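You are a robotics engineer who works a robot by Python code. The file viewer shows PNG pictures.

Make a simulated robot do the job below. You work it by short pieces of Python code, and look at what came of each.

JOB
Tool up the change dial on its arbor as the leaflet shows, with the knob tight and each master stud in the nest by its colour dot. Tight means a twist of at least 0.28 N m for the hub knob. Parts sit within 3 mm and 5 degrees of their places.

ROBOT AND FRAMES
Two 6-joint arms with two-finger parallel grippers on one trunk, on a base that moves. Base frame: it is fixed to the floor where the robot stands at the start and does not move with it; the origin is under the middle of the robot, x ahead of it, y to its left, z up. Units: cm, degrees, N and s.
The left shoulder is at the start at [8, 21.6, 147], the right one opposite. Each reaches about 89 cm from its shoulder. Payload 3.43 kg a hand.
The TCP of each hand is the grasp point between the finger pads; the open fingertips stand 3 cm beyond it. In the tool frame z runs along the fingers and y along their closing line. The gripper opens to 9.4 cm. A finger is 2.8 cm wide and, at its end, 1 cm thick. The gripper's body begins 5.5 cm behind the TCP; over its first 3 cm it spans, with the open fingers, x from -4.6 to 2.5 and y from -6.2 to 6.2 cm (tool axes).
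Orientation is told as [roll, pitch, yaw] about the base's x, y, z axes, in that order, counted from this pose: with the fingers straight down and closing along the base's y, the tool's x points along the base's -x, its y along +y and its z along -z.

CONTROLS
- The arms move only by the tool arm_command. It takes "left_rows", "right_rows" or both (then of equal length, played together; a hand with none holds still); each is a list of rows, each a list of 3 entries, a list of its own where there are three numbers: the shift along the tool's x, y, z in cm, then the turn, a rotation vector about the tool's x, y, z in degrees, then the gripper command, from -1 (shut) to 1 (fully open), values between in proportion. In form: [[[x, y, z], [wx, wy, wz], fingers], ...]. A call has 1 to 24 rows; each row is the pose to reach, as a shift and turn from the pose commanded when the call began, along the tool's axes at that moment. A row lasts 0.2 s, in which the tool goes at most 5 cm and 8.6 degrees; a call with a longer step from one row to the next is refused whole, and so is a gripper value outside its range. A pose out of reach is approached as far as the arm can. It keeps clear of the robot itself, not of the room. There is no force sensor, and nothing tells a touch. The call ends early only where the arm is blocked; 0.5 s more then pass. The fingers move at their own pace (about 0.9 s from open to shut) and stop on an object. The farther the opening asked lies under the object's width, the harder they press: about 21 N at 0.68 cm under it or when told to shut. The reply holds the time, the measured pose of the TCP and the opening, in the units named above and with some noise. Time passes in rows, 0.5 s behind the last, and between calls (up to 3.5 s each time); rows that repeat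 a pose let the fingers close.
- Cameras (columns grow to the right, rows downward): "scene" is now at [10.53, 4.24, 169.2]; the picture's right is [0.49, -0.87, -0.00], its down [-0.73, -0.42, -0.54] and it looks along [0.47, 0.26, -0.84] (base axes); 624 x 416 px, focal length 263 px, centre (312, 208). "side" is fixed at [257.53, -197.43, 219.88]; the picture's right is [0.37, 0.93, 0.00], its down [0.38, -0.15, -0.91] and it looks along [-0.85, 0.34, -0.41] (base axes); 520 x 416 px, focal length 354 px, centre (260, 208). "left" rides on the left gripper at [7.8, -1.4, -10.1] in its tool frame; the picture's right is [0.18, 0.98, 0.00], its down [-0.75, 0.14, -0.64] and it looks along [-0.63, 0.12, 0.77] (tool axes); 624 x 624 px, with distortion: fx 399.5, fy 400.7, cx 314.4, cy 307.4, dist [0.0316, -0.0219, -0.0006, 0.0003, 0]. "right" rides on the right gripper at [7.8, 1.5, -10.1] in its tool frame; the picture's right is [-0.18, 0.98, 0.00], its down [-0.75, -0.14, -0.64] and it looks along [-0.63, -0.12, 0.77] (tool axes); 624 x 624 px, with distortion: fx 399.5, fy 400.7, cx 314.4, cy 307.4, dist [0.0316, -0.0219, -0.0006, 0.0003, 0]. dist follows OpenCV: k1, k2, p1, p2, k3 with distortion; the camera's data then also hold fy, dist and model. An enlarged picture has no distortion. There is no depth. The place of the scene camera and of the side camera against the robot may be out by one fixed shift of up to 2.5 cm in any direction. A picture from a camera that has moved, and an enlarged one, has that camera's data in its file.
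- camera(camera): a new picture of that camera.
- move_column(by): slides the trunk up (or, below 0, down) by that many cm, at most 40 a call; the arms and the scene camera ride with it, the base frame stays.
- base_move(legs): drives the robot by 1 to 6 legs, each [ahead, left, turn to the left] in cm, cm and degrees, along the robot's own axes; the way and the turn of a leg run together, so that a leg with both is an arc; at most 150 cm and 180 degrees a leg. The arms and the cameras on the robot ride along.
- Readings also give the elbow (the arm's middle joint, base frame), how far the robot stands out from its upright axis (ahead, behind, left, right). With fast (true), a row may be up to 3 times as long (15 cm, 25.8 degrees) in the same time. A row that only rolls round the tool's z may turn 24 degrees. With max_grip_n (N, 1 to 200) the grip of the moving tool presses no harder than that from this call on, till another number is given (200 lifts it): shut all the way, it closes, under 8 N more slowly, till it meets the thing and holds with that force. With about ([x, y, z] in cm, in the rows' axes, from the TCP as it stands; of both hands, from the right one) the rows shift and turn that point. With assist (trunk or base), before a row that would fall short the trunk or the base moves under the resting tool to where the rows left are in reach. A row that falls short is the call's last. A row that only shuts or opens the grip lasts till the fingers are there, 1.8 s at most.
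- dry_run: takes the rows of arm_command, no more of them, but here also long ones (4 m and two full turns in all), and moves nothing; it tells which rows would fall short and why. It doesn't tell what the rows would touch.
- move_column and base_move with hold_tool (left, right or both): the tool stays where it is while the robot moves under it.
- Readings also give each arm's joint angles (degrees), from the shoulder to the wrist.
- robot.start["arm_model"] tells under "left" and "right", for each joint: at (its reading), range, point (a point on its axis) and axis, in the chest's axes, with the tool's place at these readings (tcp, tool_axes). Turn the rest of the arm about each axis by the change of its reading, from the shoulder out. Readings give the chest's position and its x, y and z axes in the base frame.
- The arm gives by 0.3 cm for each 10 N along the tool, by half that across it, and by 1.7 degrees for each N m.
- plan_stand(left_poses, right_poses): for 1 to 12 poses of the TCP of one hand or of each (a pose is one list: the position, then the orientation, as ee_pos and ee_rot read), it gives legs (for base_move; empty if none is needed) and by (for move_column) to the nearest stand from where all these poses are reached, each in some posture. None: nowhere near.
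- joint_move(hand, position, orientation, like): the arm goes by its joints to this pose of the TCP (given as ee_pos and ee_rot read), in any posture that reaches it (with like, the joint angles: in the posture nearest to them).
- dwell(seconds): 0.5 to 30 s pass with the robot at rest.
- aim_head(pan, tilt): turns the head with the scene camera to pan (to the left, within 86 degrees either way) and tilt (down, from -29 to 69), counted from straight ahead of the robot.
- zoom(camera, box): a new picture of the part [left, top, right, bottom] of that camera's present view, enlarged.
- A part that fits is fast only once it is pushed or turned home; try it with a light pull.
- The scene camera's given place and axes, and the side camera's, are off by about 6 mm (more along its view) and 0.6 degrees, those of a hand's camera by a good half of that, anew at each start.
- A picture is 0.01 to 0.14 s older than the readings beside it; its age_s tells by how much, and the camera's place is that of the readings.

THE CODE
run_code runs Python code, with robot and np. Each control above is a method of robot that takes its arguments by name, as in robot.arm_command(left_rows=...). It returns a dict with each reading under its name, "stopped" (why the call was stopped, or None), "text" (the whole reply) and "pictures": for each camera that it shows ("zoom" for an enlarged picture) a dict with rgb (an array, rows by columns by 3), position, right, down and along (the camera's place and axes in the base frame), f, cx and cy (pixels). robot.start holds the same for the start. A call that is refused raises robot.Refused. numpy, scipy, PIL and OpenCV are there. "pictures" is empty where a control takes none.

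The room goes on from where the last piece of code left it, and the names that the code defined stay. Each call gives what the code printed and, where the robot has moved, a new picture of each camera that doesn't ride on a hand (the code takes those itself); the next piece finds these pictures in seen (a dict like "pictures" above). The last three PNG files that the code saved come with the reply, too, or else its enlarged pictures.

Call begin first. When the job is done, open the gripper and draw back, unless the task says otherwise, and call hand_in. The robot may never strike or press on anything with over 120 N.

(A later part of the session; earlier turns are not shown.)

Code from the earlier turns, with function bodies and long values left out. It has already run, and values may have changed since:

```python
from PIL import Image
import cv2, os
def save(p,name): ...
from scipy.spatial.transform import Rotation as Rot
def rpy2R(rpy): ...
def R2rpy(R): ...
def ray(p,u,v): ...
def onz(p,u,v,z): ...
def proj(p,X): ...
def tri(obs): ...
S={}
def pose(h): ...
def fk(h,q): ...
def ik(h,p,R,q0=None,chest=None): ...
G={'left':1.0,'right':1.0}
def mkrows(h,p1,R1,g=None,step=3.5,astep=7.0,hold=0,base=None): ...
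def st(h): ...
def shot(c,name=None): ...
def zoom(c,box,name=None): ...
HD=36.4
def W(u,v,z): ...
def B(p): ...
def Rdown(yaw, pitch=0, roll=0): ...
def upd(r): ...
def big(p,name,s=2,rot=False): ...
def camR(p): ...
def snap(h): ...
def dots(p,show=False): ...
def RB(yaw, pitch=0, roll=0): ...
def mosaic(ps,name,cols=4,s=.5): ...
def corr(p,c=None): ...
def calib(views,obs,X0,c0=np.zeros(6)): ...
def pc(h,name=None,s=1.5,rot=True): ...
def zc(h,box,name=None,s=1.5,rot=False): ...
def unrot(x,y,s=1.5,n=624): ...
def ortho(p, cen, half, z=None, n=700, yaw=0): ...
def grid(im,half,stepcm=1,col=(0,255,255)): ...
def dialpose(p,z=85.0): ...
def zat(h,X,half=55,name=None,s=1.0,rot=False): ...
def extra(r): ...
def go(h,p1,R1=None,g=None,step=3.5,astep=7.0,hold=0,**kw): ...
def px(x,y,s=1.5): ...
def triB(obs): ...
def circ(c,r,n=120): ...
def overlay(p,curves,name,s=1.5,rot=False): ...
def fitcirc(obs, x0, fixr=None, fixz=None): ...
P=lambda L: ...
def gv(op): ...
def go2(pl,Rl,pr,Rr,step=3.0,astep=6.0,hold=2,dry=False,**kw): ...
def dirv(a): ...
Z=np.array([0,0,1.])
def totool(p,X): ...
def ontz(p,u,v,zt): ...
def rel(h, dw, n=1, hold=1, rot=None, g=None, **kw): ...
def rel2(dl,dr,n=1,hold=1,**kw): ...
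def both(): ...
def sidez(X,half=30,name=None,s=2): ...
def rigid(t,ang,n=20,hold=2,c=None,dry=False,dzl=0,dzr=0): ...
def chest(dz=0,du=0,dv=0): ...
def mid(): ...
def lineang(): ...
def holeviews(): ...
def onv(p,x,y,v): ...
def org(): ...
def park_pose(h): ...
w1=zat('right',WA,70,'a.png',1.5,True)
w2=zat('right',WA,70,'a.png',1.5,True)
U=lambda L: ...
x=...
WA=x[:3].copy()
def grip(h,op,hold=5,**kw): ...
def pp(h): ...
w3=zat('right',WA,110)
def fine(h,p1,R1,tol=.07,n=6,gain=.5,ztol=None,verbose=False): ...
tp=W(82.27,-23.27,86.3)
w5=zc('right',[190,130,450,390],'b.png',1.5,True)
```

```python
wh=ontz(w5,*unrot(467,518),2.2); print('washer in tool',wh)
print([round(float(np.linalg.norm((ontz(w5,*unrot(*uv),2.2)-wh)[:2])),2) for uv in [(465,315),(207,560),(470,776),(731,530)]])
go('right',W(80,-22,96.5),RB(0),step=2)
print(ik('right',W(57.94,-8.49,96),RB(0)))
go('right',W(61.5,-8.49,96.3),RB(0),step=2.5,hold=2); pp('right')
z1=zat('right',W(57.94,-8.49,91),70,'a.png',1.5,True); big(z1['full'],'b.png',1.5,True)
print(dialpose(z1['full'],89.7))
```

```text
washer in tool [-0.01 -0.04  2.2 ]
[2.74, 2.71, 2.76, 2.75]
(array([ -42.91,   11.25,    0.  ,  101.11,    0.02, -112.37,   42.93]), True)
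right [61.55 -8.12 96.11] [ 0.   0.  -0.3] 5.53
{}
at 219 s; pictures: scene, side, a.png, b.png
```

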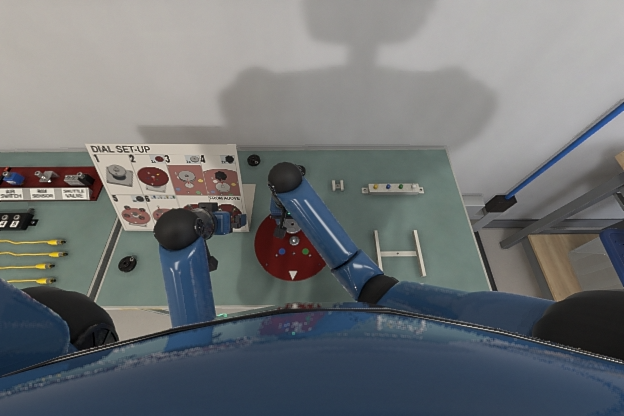

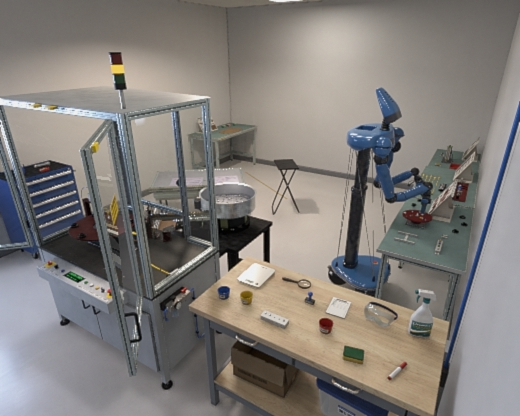

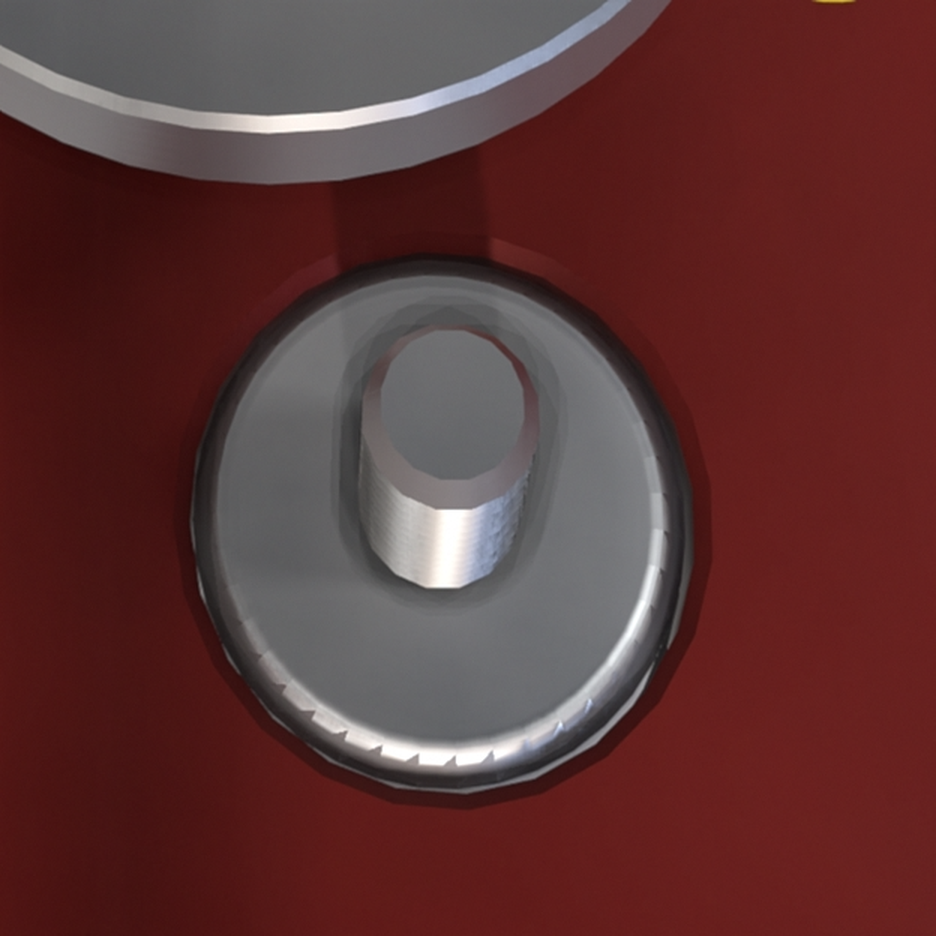

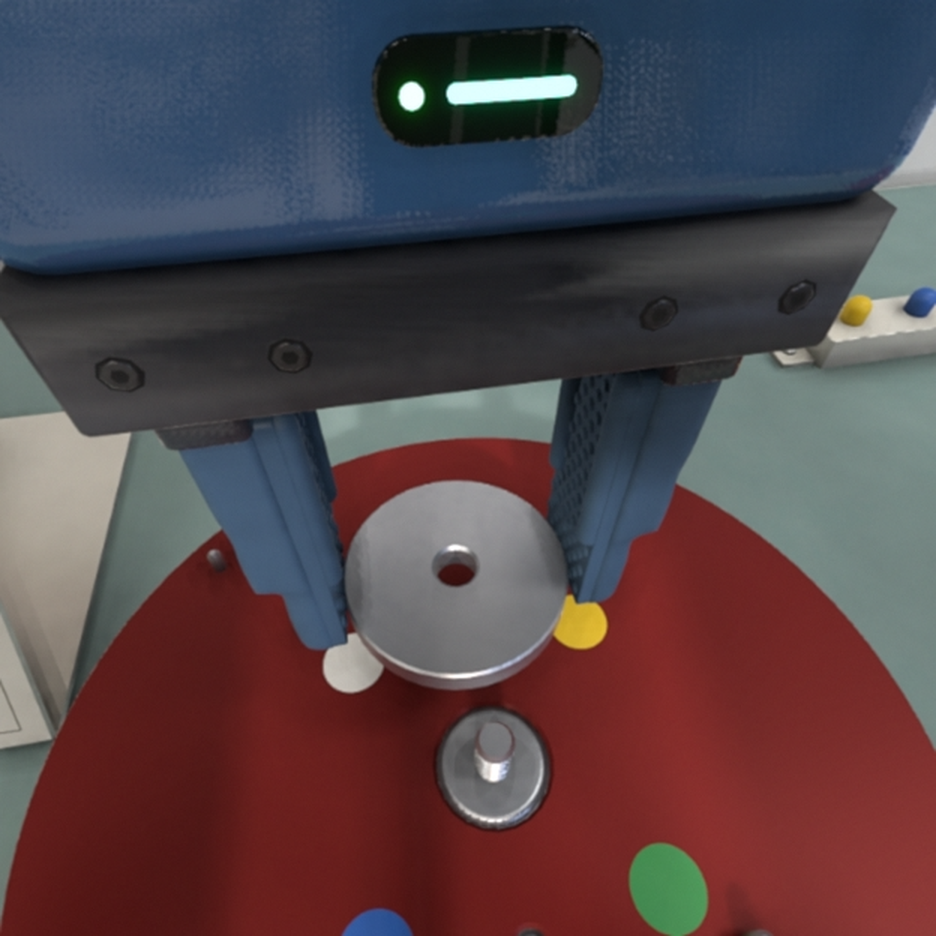

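```python
ST=onz(z1,*unrot(453,405),91.5); print('stud',B(ST),B(onz(z1,*unrot(441,516),89.6)))
R=RB(0); tp=ST-R@wh*[1,1,0]; tp[2]=95.3
go('right',tp,R,step=1.2,hold=2); tp[2]=94.85; fine('right',tp,R,verbose=True); pp('right')
z2=zc('right',[260,190,380,310],'a.png',1.2,True)
big(pc('right'),'b.png',1.5,True); print(dialpose(pc('right'),89.7))
```

```text
stud [58.15 -8.44 91.5 ] [58.07 -8.42 89.6 ]
   fine [-0.03  0.14 -0.61] [0.  0.  0.3]
   fine [-0.04 -0.02 -0.24] [ 0.14 -0.02 -0.3 ]
   fine [ 0.06  0.18 -0.02] [ 0.14 -0.02 -0.3 ]
   fine [ 0.   -0.13 -0.09] [ 0.14 -0.02 -0.3 ]
   fine [-0.   -0.04  0.01] [ 0.14 -0.02  0.1 ]
right [58.14 -8.36 94.84] [-0.1  0.1 -0.1] 5.53
{'blue': array([54.56, -5.08, 89.7 ]), 'green': array([ 54.57, -12.  ,  89.7 ])}
at 222 s; pictures: scene, side, a.png, b.png
```

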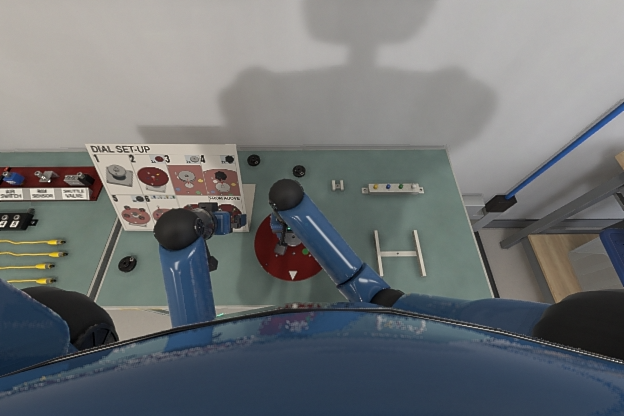

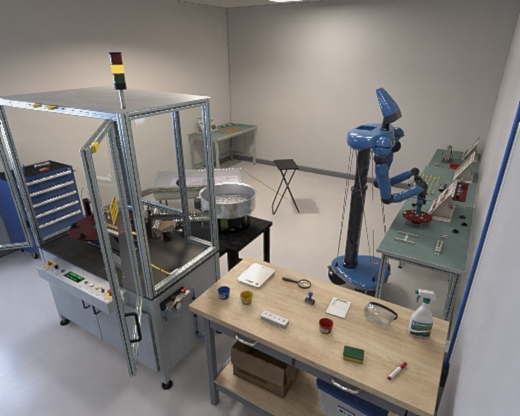

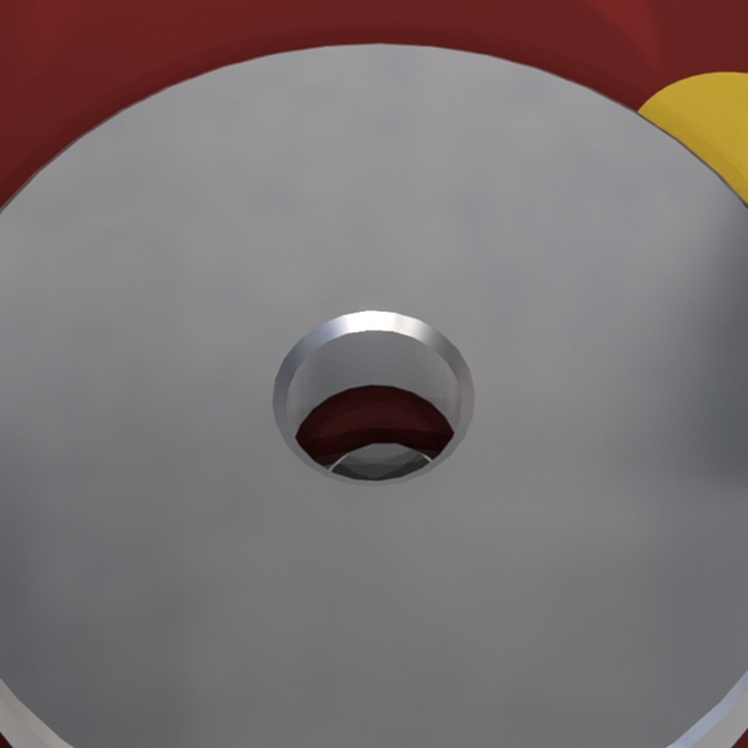

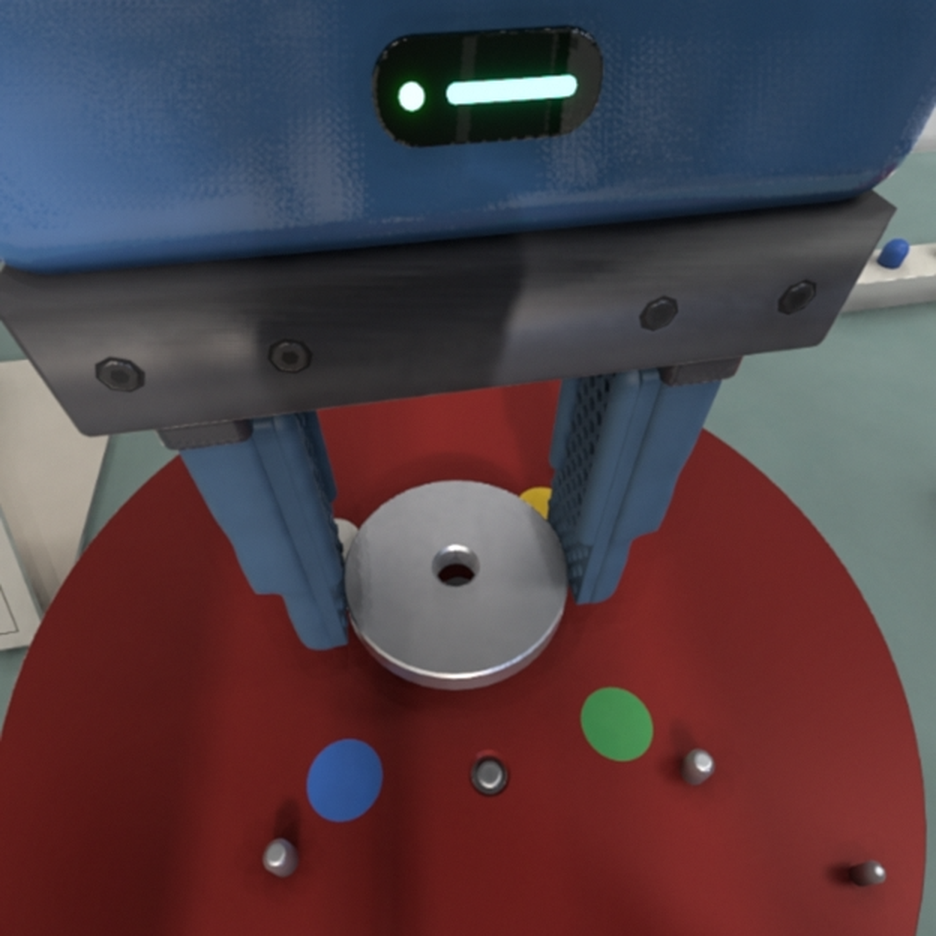

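```python
def descend(h,dz,steps,lat=np.zeros(3),maxlag=.45,hold=1,n=2):
    z0=pose(h)[0][2]; tot=0
    for i in range(steps):
        rel(h,-dz/steps*Z+(lat if i==0 else 0),n=n,hold=hold); tot+=dz/steps
        p=pose(h)[0]; lag=p[2]-(z0-tot)
        print('  ',B(p),'lag',round(lag,2),np.array(S[h+'_ee_rot'])-[0,0,HD],S[h+'_opening'])
        if lag>maxlag: break
    return lag
lag=descend('right',2.4,6,lat=W(-.05,-.06,0),maxlag=.3)
z2=zc('right',[200,140,440,380],'a.png',1.2,True)
```

```text
[58.   -8.41 94.46] lag 0.02 [-0.1  0.1 -0.1] 5.53
   [58.08 -8.6  94.22] lag 0.18 [ 0.   0.  -0.1] 5.53
   [58.15 -8.58 93.78] lag 0.14 [ 0.   0.1 -0.1] 5.53
   [58.02 -8.59 93.29] lag 0.05 [ 0.   0.  -0.1] 5.53
   [58.18 -8.59 92.96] lag 0.12 [-0.1  0.1 -0.1] 5.53
   [58.18 -8.51 92.64] lag 0.2 [ 0.   0.1 -0.1] 5.53
at 226 s; pictures: scene, side, a.png
```

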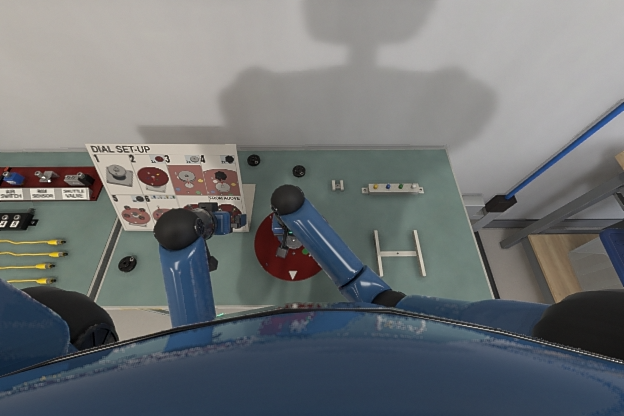

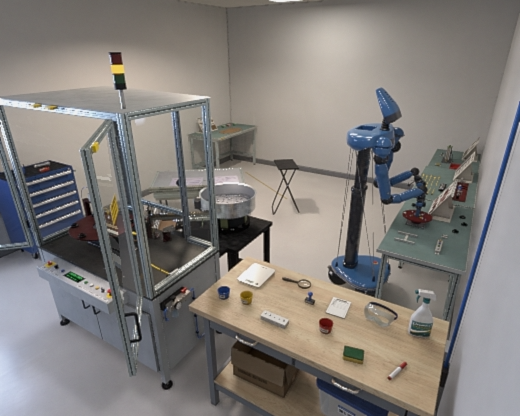

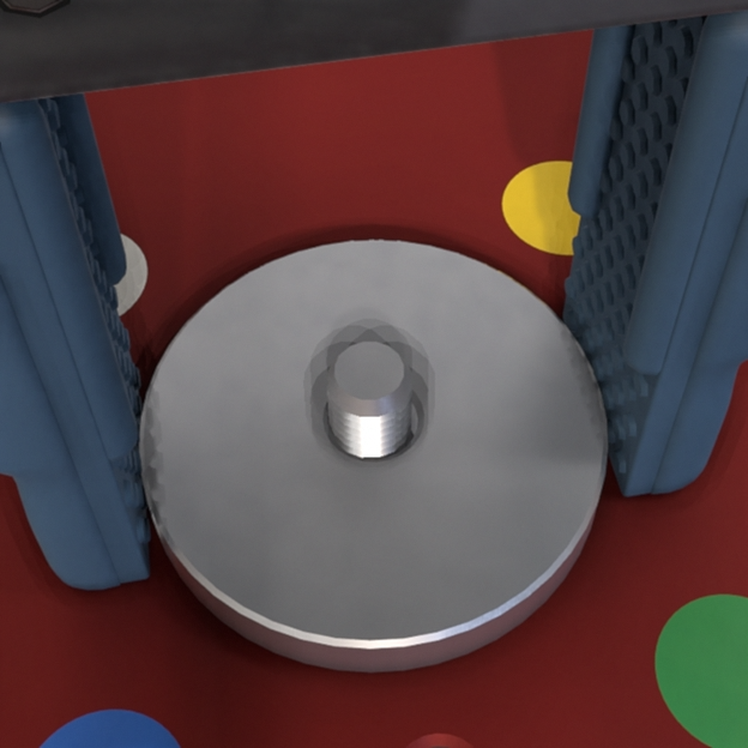

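```python
descend('right',.25,1); rel('right',.3*Z,hold=1); pp('right')
grip('right',6.6,hold=3); rel('right',4*Z,n=5); pp('right')
z2=zat('right',W(58,-8.5,90.5),90,'a.png',1.2,True)
go('right',W(62,-30,97),RB(0,10)); 
r=upd(robot.move_column(by=6,hold_tool='both')); print(extra(r),B(S['chest position']))
KN=W(50.2,26.5,85)
print(ik('left',KN+11*Z,RB(0)),ik('left',KN+11*Z,RB(45)))
print(robot.dry_run(left_rows=mkrows('left',KN+11*Z,RB(0)))['text'])
```

```text
[58.18 -8.51 92.64] lag 0.25 [ 0.   0.1 -0.1] 5.53
right [58.19 -8.52 92.64] [ 0.   0.1 -0.1] 5.53
right [58.06 -8.55 96.64] [ 0.   0.1 -0.1] 6.66
 [ 19.63 -15.15 148.45]
(array([  41.62,   -8.07,    0.  ,  112.68,   -0.01, -104.62,  -41.63]), True) (array([  41.61,   -8.06,    0.  ,  112.67,   -0.01, -104.62,    3.38]), True)
every row is in reach
at 234 s; pictures: scene, side, a.png
```

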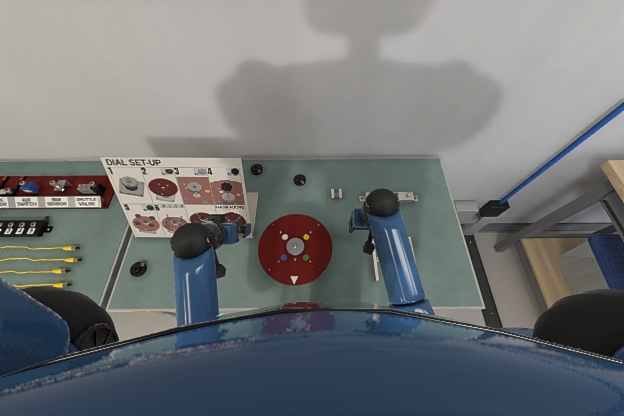

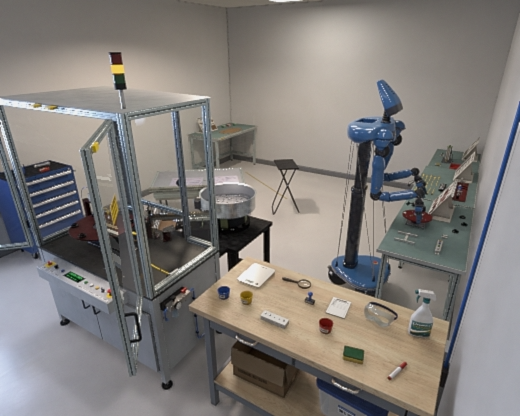

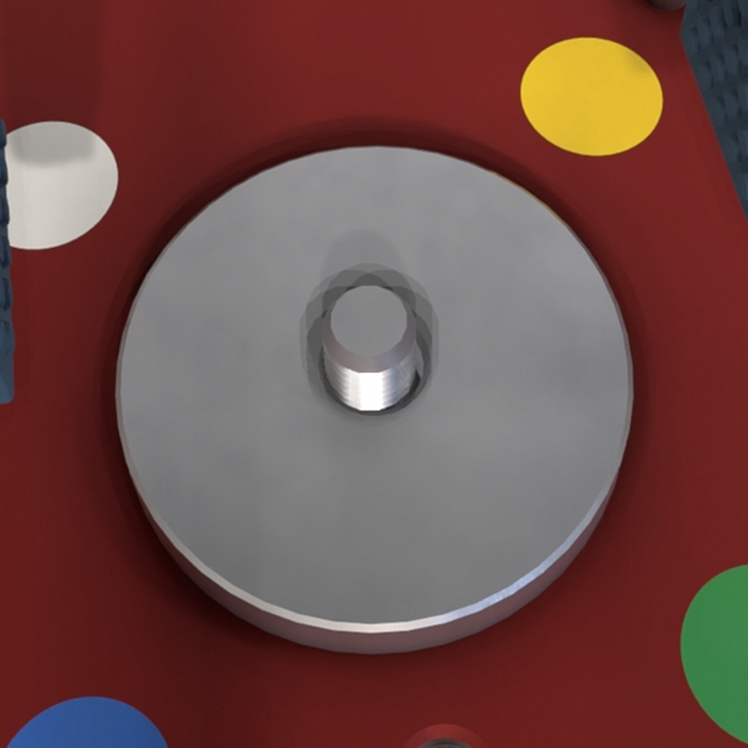

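```python
go('left',KN+11*Z,RB(0),hold=2); pp('left')
k1=zat('left',KN,75,'a.png',1.5,True)
go('left',KN+W(1,-1,11),RB(80),hold=2); pp('left')
k2=zat('left',KN,75,'b.png',1.5,True)
R=RB(45,35); p=KN+W(-3,-3,6); print(ik('left',p,R), robot.dry_run(left_rows=mkrows('left',p,R))['text'])
big(sidez(KN-1.5*Z,22),'c.png',2)
```

```text
left [50.13 26.5  96.25] [ 0.3 -0.2 -0.2] 9.39
left [51.39 25.45 95.79] [ 0.4 -0.1 80.3] 9.39
(array([ 37.81, -32.94,   0.  , 114.64,  -5.63, -47.05,   9.74]), True) left hand would fall short: row 3, 4, 5, 6, 7, 8 (row 3: the arm would meet the robot's body; short by 0.6 cm and 5.0 degrees; no clear posture reaches the last pose from here; it does with the base 10.0 cm ahead and 0.0 to the left; it does with the tool turned by [-18.0, 20.0, 12.0] degrees about the base axes; with assist the robot looks for a place from which the rows are in reach)
at 239 s; pictures: scene, side, a.png, b.png, c.png
```

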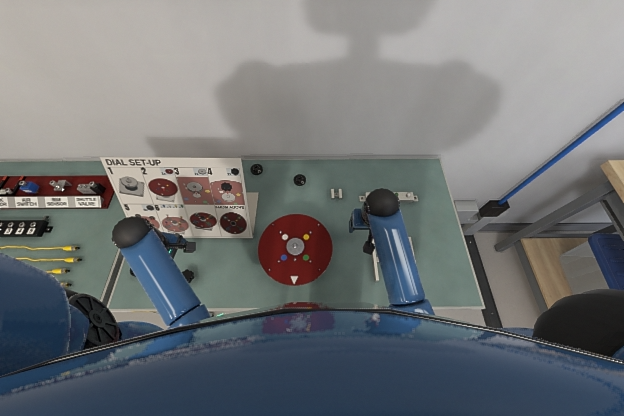

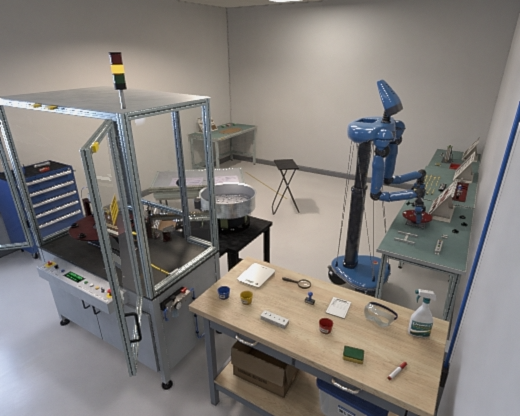

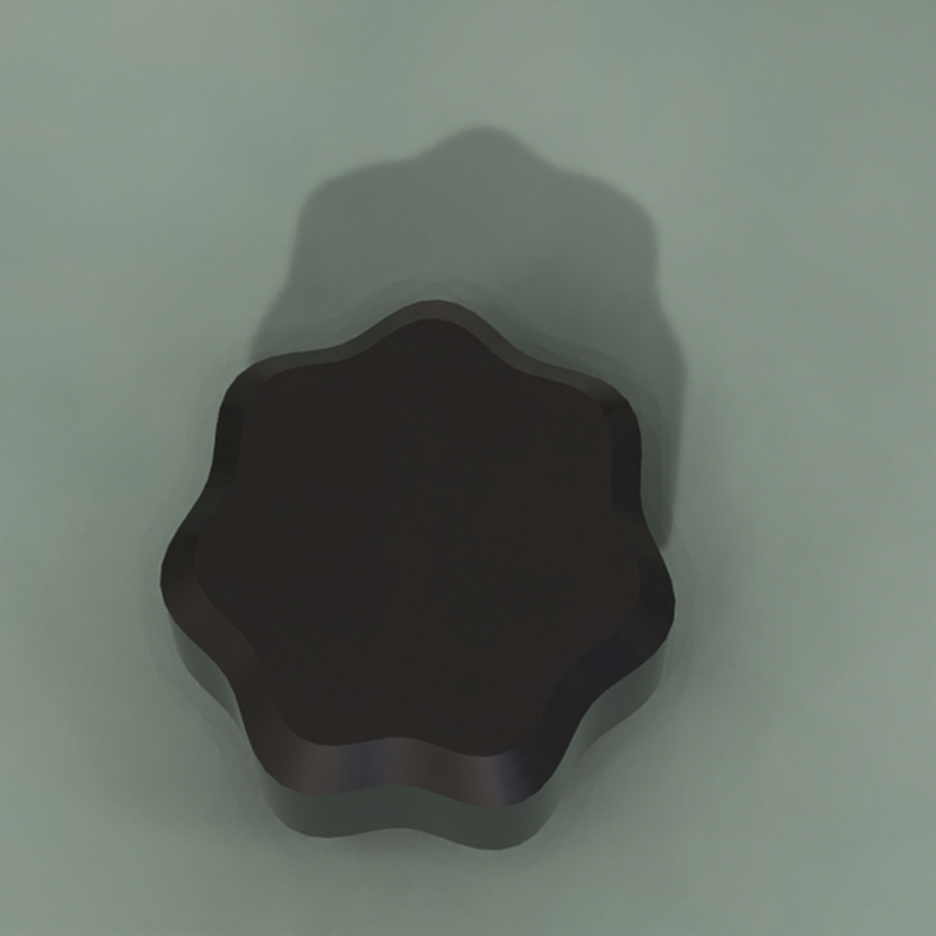

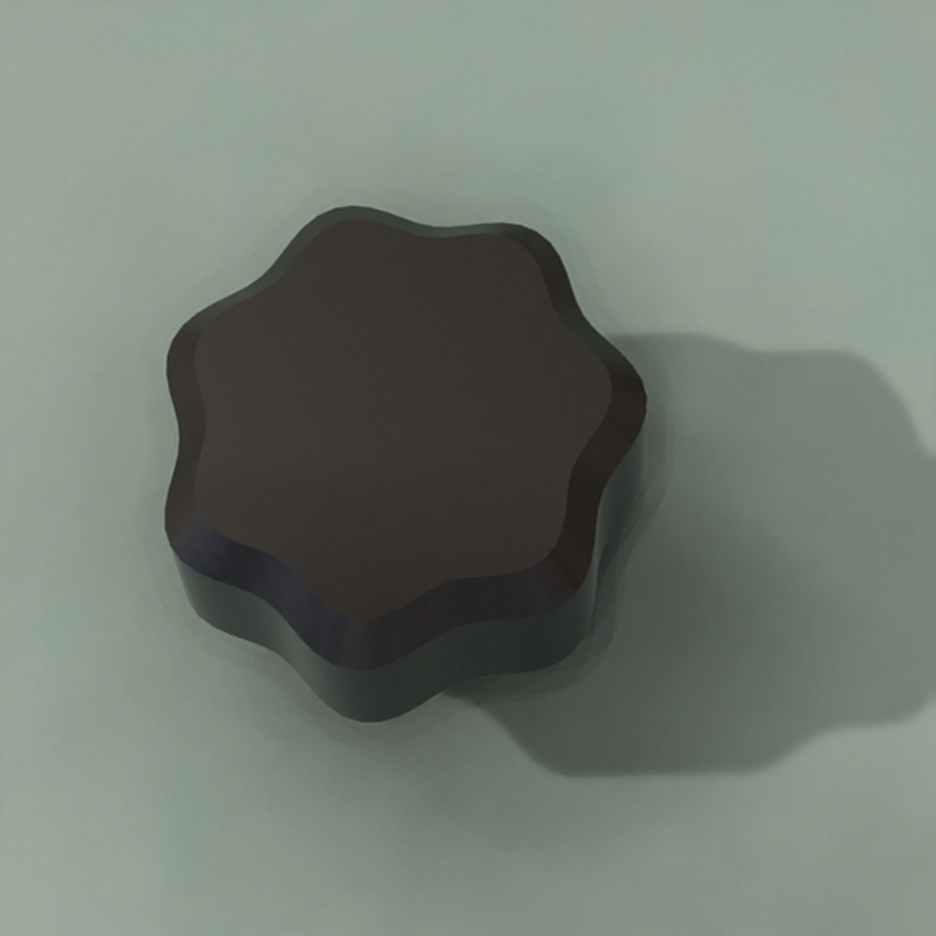

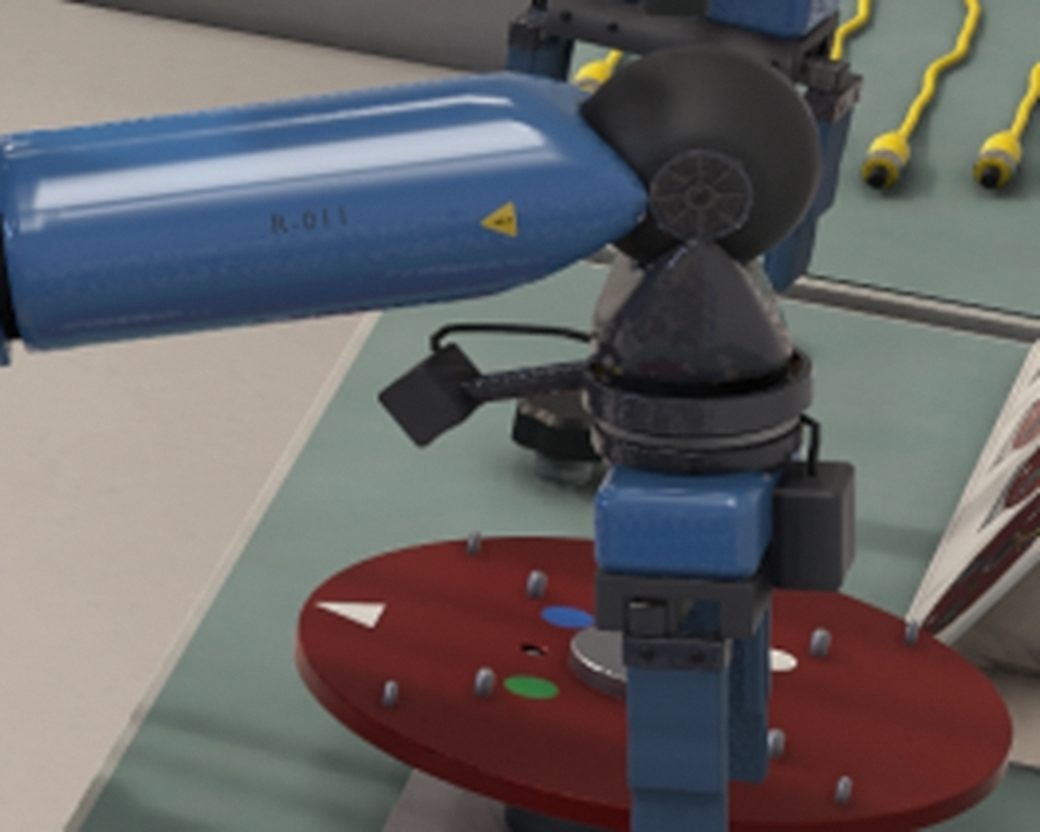

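```python
L1=[(434,319),(601,404),(641,590),(515,752),(305,738),(196,565),(252,392)]
L2=[(612,385),(550,558),(355,617),(198,510),(200,345),(350,220),(522,240)]
T=np.array([triB([(k1,*unrot(*a_)),(k2,*unrot(*b_))]) for a_,b_ in zip(L1,L2)])
KN=T.mean(0); print('centre',B(KN))
ang=[np.degrees(np.arctan2(*B(t-KN)[[1,0]])) for t in T]; print(np.round(ang,1),np.linalg.norm(T-KN,axis=1))
a0=np.mean([(a_+i*360/7+180)%360-180 for i,a_ in enumerate(ang)]); print('lobe0',a0)
for v_,L_ in((k1,L1),(k2,L2)): print(B(np.mean([onz(v_,*unrot(*a_),KN[2]) for a_ in L_],0)))
for dz in(.2,.3,.4): print(dz,np.linalg.norm((onz(k2,*unrot(357,670),KN[2]-dz)-KN)[:2]),np.linalg.norm((onz(k2,*unrot(353,206),KN[2]-dz)-KN)[:2]))
for dz in(1.2,1.4,1.6): print(dz,np.linalg.norm((onz(k2,*unrot(372,721),KN[2]-dz)-KN)[:2]))
```

```text
[51.44 27.08 85.34] [0.09, 0.09]
[50.93 25.49 85.35] [0.09, 0.09]
[49.32 24.9  85.51] [0.08, 0.08]
[47.88 25.74 85.57] [0.12, 0.12]
[47.7  27.41 85.36] [0.08, 0.08]
[48.93 28.68 85.33] [0.12, 0.12]
[50.56 28.59 85.16] [0.11, 0.11]
centre [49.54 26.84 85.37]
[   7.2  -44.3  -96.3 -146.5  162.8  108.2   59.7] [1.92 1.94 1.95 2.   1.92 1.93 2.03]
lobe0 7.276493850418307
[49.46 26.76 85.37]
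[49.59 26.92 85.37]
0.2 2.197436617243671 2.2440250635103354
0.3 2.1635466254556133 2.30117503533755
0.4 2.1297496197310224 2.3583250849457618
1.2 2.281484755746147
1.4 2.216959111461175
1.6 2.152722336986298
at 239 s; pictures: none, as the robot has not moved
```

```python
G['right']=1
op,oR=W(57,-27.5,96),RB(85,45); print(ik('right',op,oR),robot.dry_run(right_rows=mkrows('right',op,oR))['text'])
go('right',op,oR,hold=1); pp('right')
ob=zat('right',W(58,-8.5,91),52,'a.png',1.5,True)
KN=W(49.53,26.84,85.3); R=RB(123)
tp=KN+R@np.array([0,.09,0])+5*Z
go('left',tp,R,g=gv(6.6),step=2,hold=2); fine('left',tp,R,tol=.1); pp('left')
k3=zat('left',KN,90)
Image.fromarray(grid(ortho(k3,KN,3.5,n=700),3.5,.5)).save('b.png')
```

```text
(array([ 10.54, -11.05,   0.  , 104.68,  45.11, -96.48, -91.34]), True) every row is in reach
right [ 57.08 -27.52  96.17] [ -0.1 -44.9  84.8] 9.41
left [49.42 26.78 90.21] [  0.   0. 123.] 6.57
at 245 s; pictures: scene, side, a.png, b.png
```

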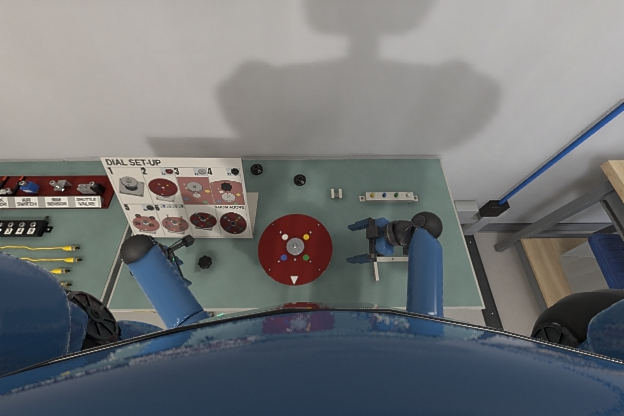

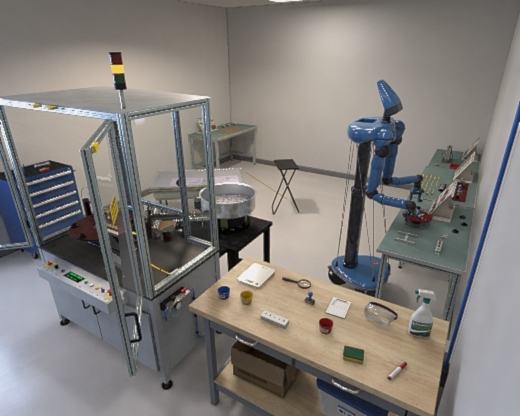

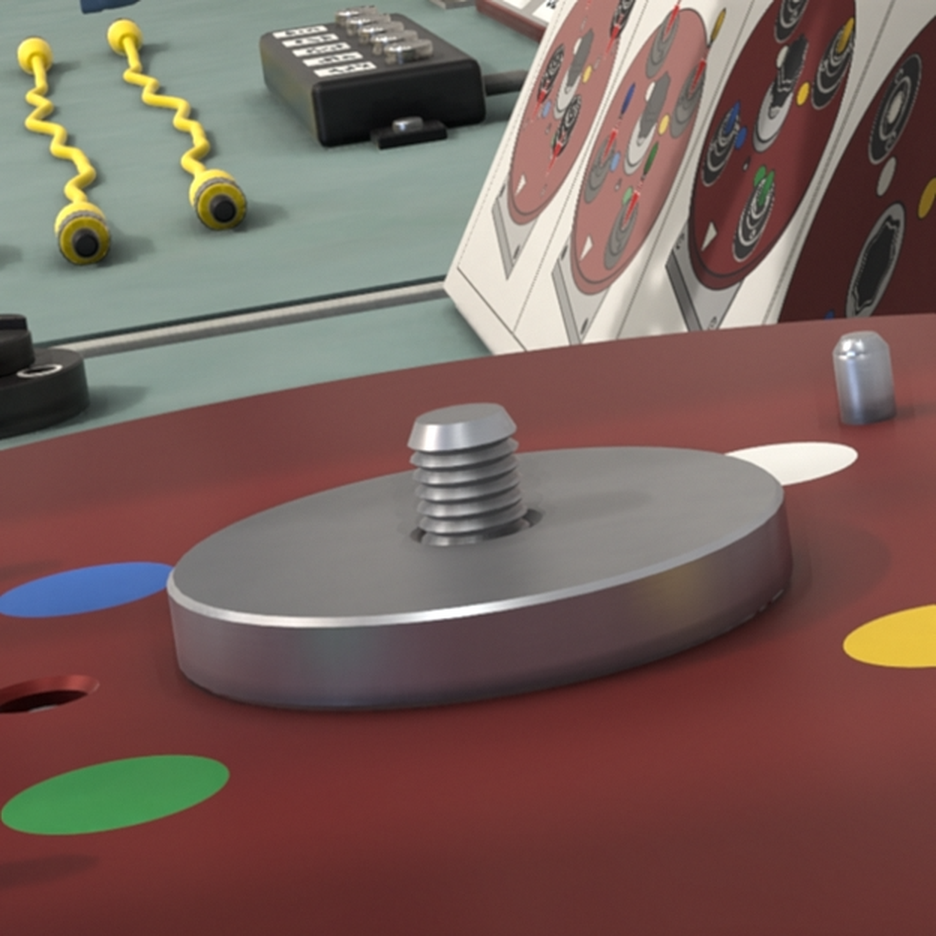

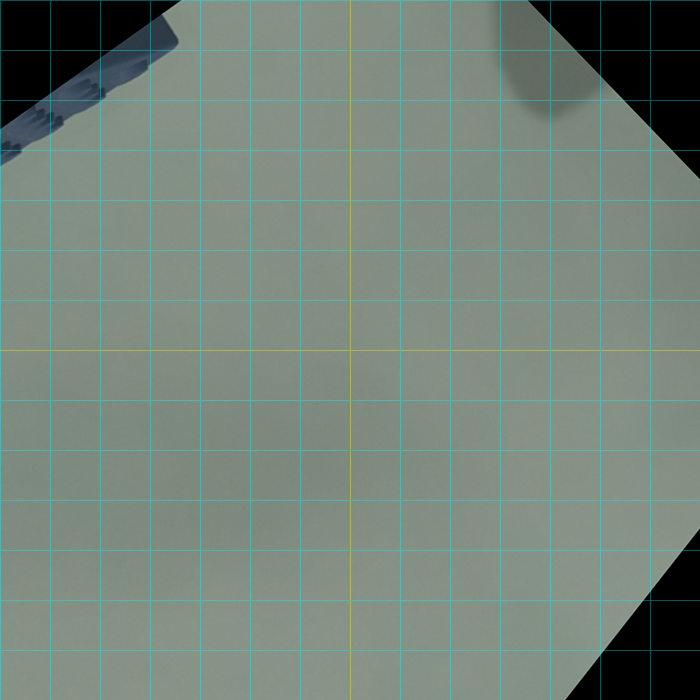

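```python
big(k3['full'],'a.png',1.5,True)
sz=zoom('scene',[110,200,260,300]); big(sz,'b.png',2)
print(B(onz(shot('scene'),205,262,85)), proj(shot('scene'),KN), S['left_joint angles'],S['left_elbow'])
sidez(KN,30,'c.png');
```

```text
[55.44 20.24 85.  ] [[180.38 279.87]] [42.9, -9.2, 0.0, 103.2, 0.0, -94.2, 80.1] [18.09, 19.35, 111.95]
at 245 s; pictures: a.png, b.png, c.png
```

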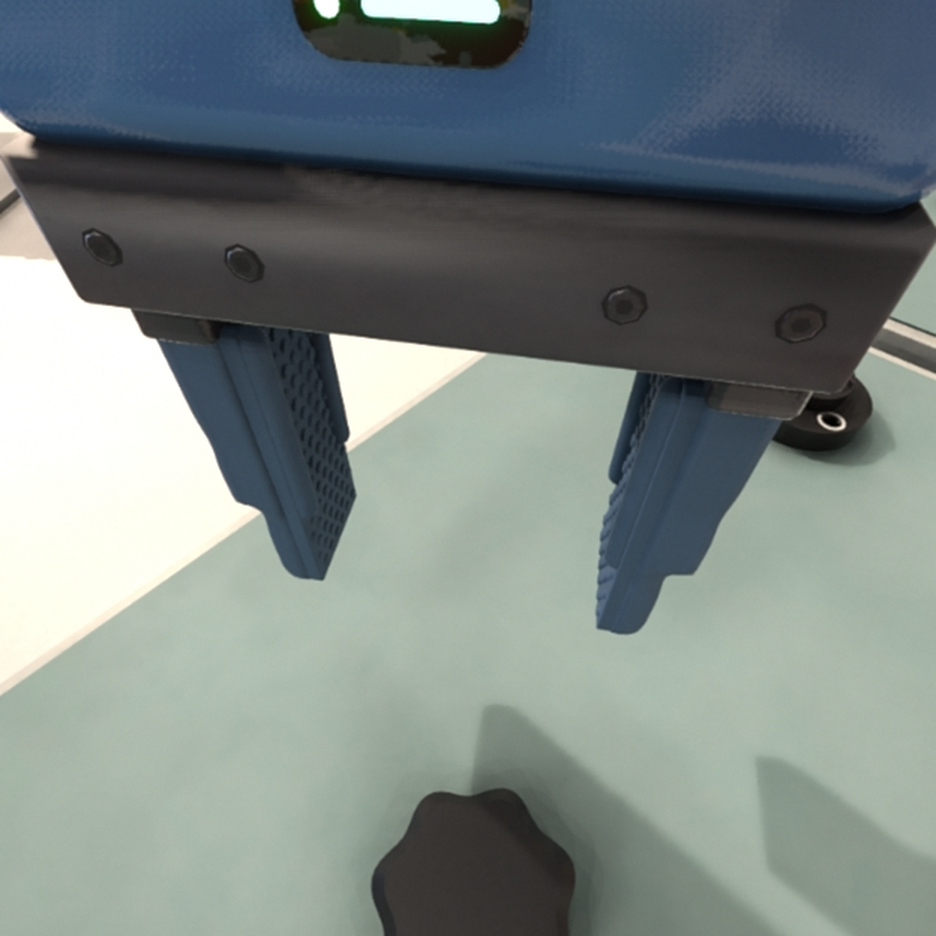

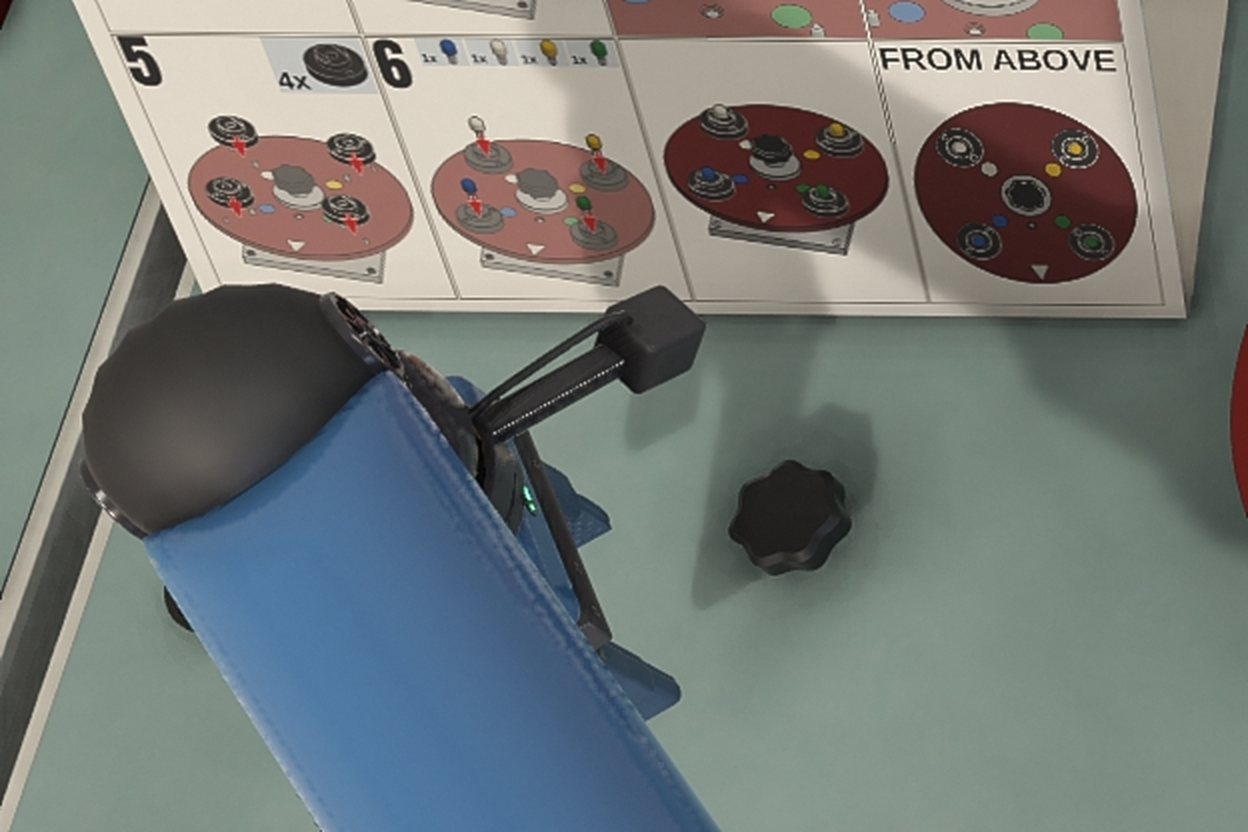

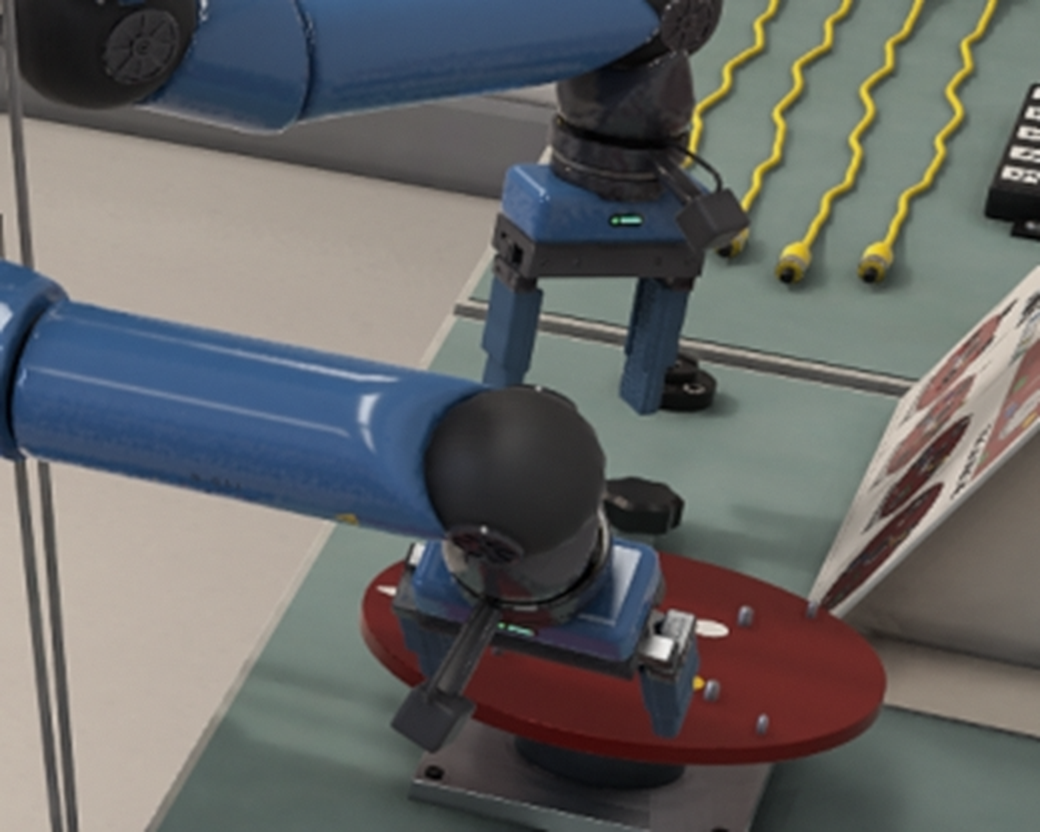

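```python
K2=onz(k3['full'],*unrot(473,885),85.3); print(B(K2))
R=RB(123)
go('left',pose('left')[0]+2*Z,R); go('left',K2+7*Z,R,step=2,hold=2); pp('left')
k3=zat('left',K2,90)
Image.fromarray(grid(ortho(k3,K2,3.5,n=700),3.5,.5)).save('b.png'); big(k3,'a.png',1.5,True)
```

```text
[54.19 21.96 85.3 ]
left [54.1  21.88 92.3 ] [  0.   -0.1 123. ] 6.57
at 247 s; pictures: scene, side, b.png, a.png
```

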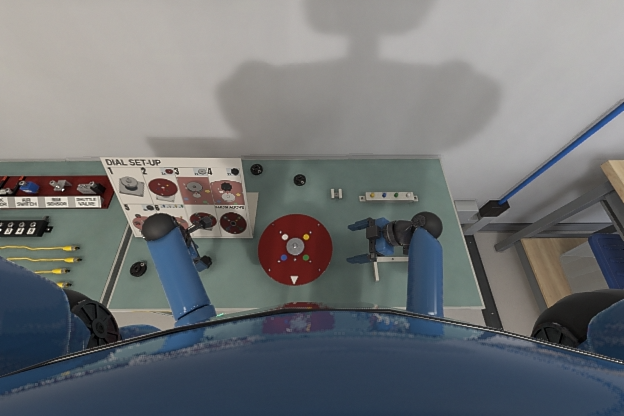

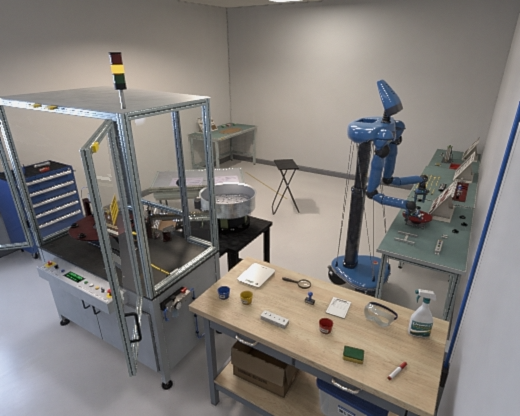

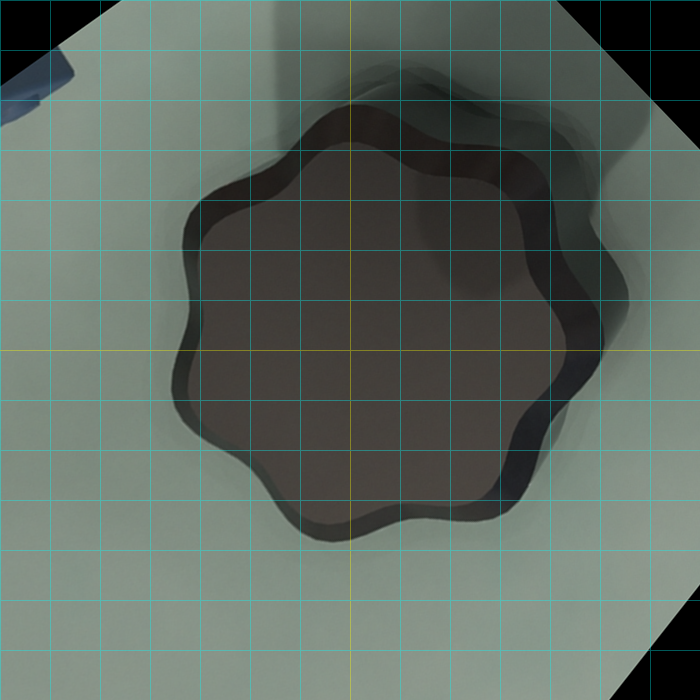

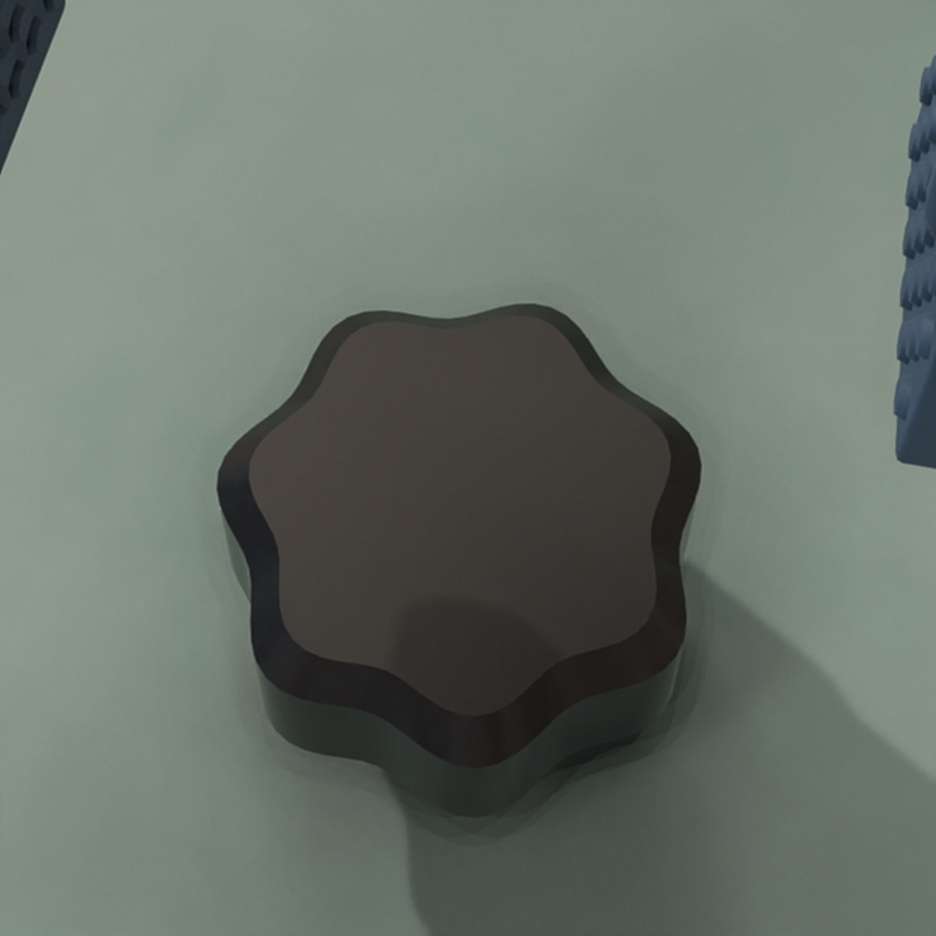

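```python
KN=K2+W(.166,-.27,0); R=RB(123.3)
tp=KN+R@np.array([0,.09,0])+4.2*Z
go('left',tp,R,step=1,hold=2); fine('left',tp,R,tol=.12); pp('left')
k3=zat('left',KN,90); o1=grid(ortho(k3,KN,3.5,n=600),3.5,.5)
Image.fromarray(o1).save('a.png')
```

```text
left [54.23 21.65 89.5 ] [  0.   0. 123.] 6.57
at 248 s; pictures: scene, side, a.png
```

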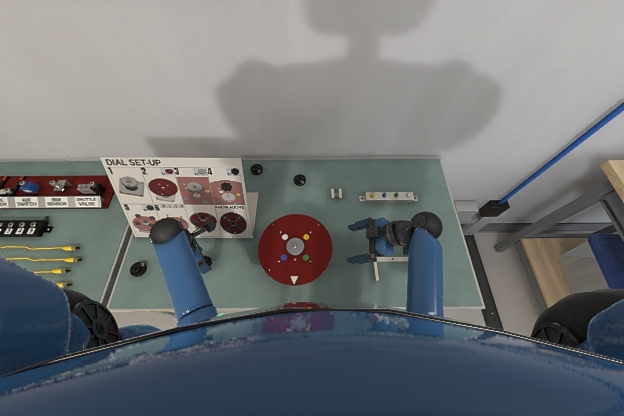

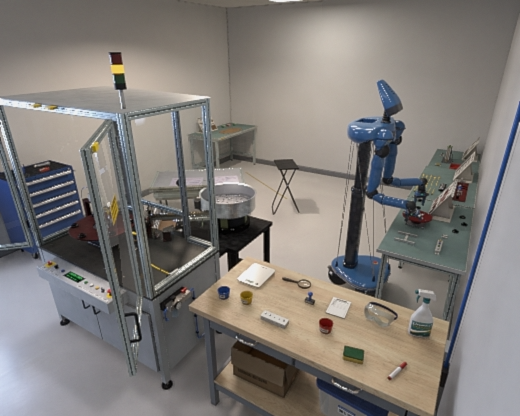

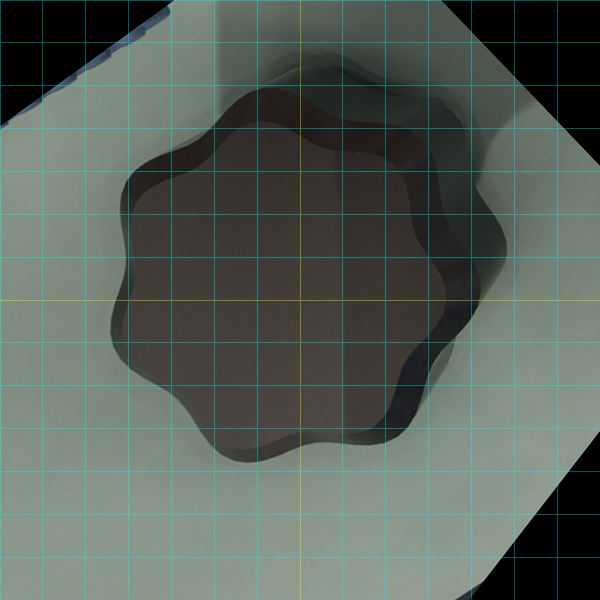

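```python
KN=KN+W(.12,.13,0)
tp=KN+R@np.array([0,.09,0]); tp[2]=86.7
go('left',tp,R,step=.8,hold=2); fine('left',tp,R,tol=.12); pp('left')
grip('left',5.2,hold=2)
def tortho(p,zt,half,n=700,c=(0,0)):
    # rectified view in the tool frame on plane z=zt: up = -x (away from camera), left=+y
    P0,Rt=p['tcp']; g=(np.arange(n)-(n-1)/2)*(2*half/n)
    a,b=np.meshgrid(g,-g,indexing='ij')
    P=np.stack([a+c[0],b+c[1],np.full_like(a,zt)],-1).reshape(-1,3)@Rt.T+P0
    Xc=(P-np.array(p['position']))@camR(p); x=Xc[:,0]/Xc[:,2];y=Xc[:,1]/Xc[:,2]
    if p.get('dist') is not None:
        k1,k2,t1,t2,k3_=p['dist']; r2=x*x+y*y; f_=1+k1*r2+k2*r2*r2; x,y=x*f_,y*f_
    return cv2.remap(p['rgb'],(x*p['f']+p['cx']).reshape(n,n).astype(np.float32),(y*p.get('fy',p['f'])+p['cy']).reshape(n,n).astype(np.float32),cv2.INTER_CUBIC)
BOX=[200,150,440,390]
k4=zc('left',BOX)
print(grip('left',0)); pp('left')
k5=zc('left',BOX); zt=pose('left')[0][2]-85.3
rel('left',3*Z,n=4); pp('left'); k6=zc('left',BOX)
Image.fromarray(np.hstack([grid(tortho(k,zt,3,600),3,.5) for k in (k4,k6)])).save('a.png'); big(k6,'b.png',1.5,True); print(zt)
```

```text
left [54.41 21.74 86.59] [ -0.1   0.2 123.3] 6.57
4.22
left [54.4  21.74 86.54] [  0.    0.2 123.3] 4.22
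left [54.45 21.79 89.78] [  0.    0.2 123.3] 4.22
1.240000000000009
at 254 s; pictures: scene, side, a.png, b.png
```

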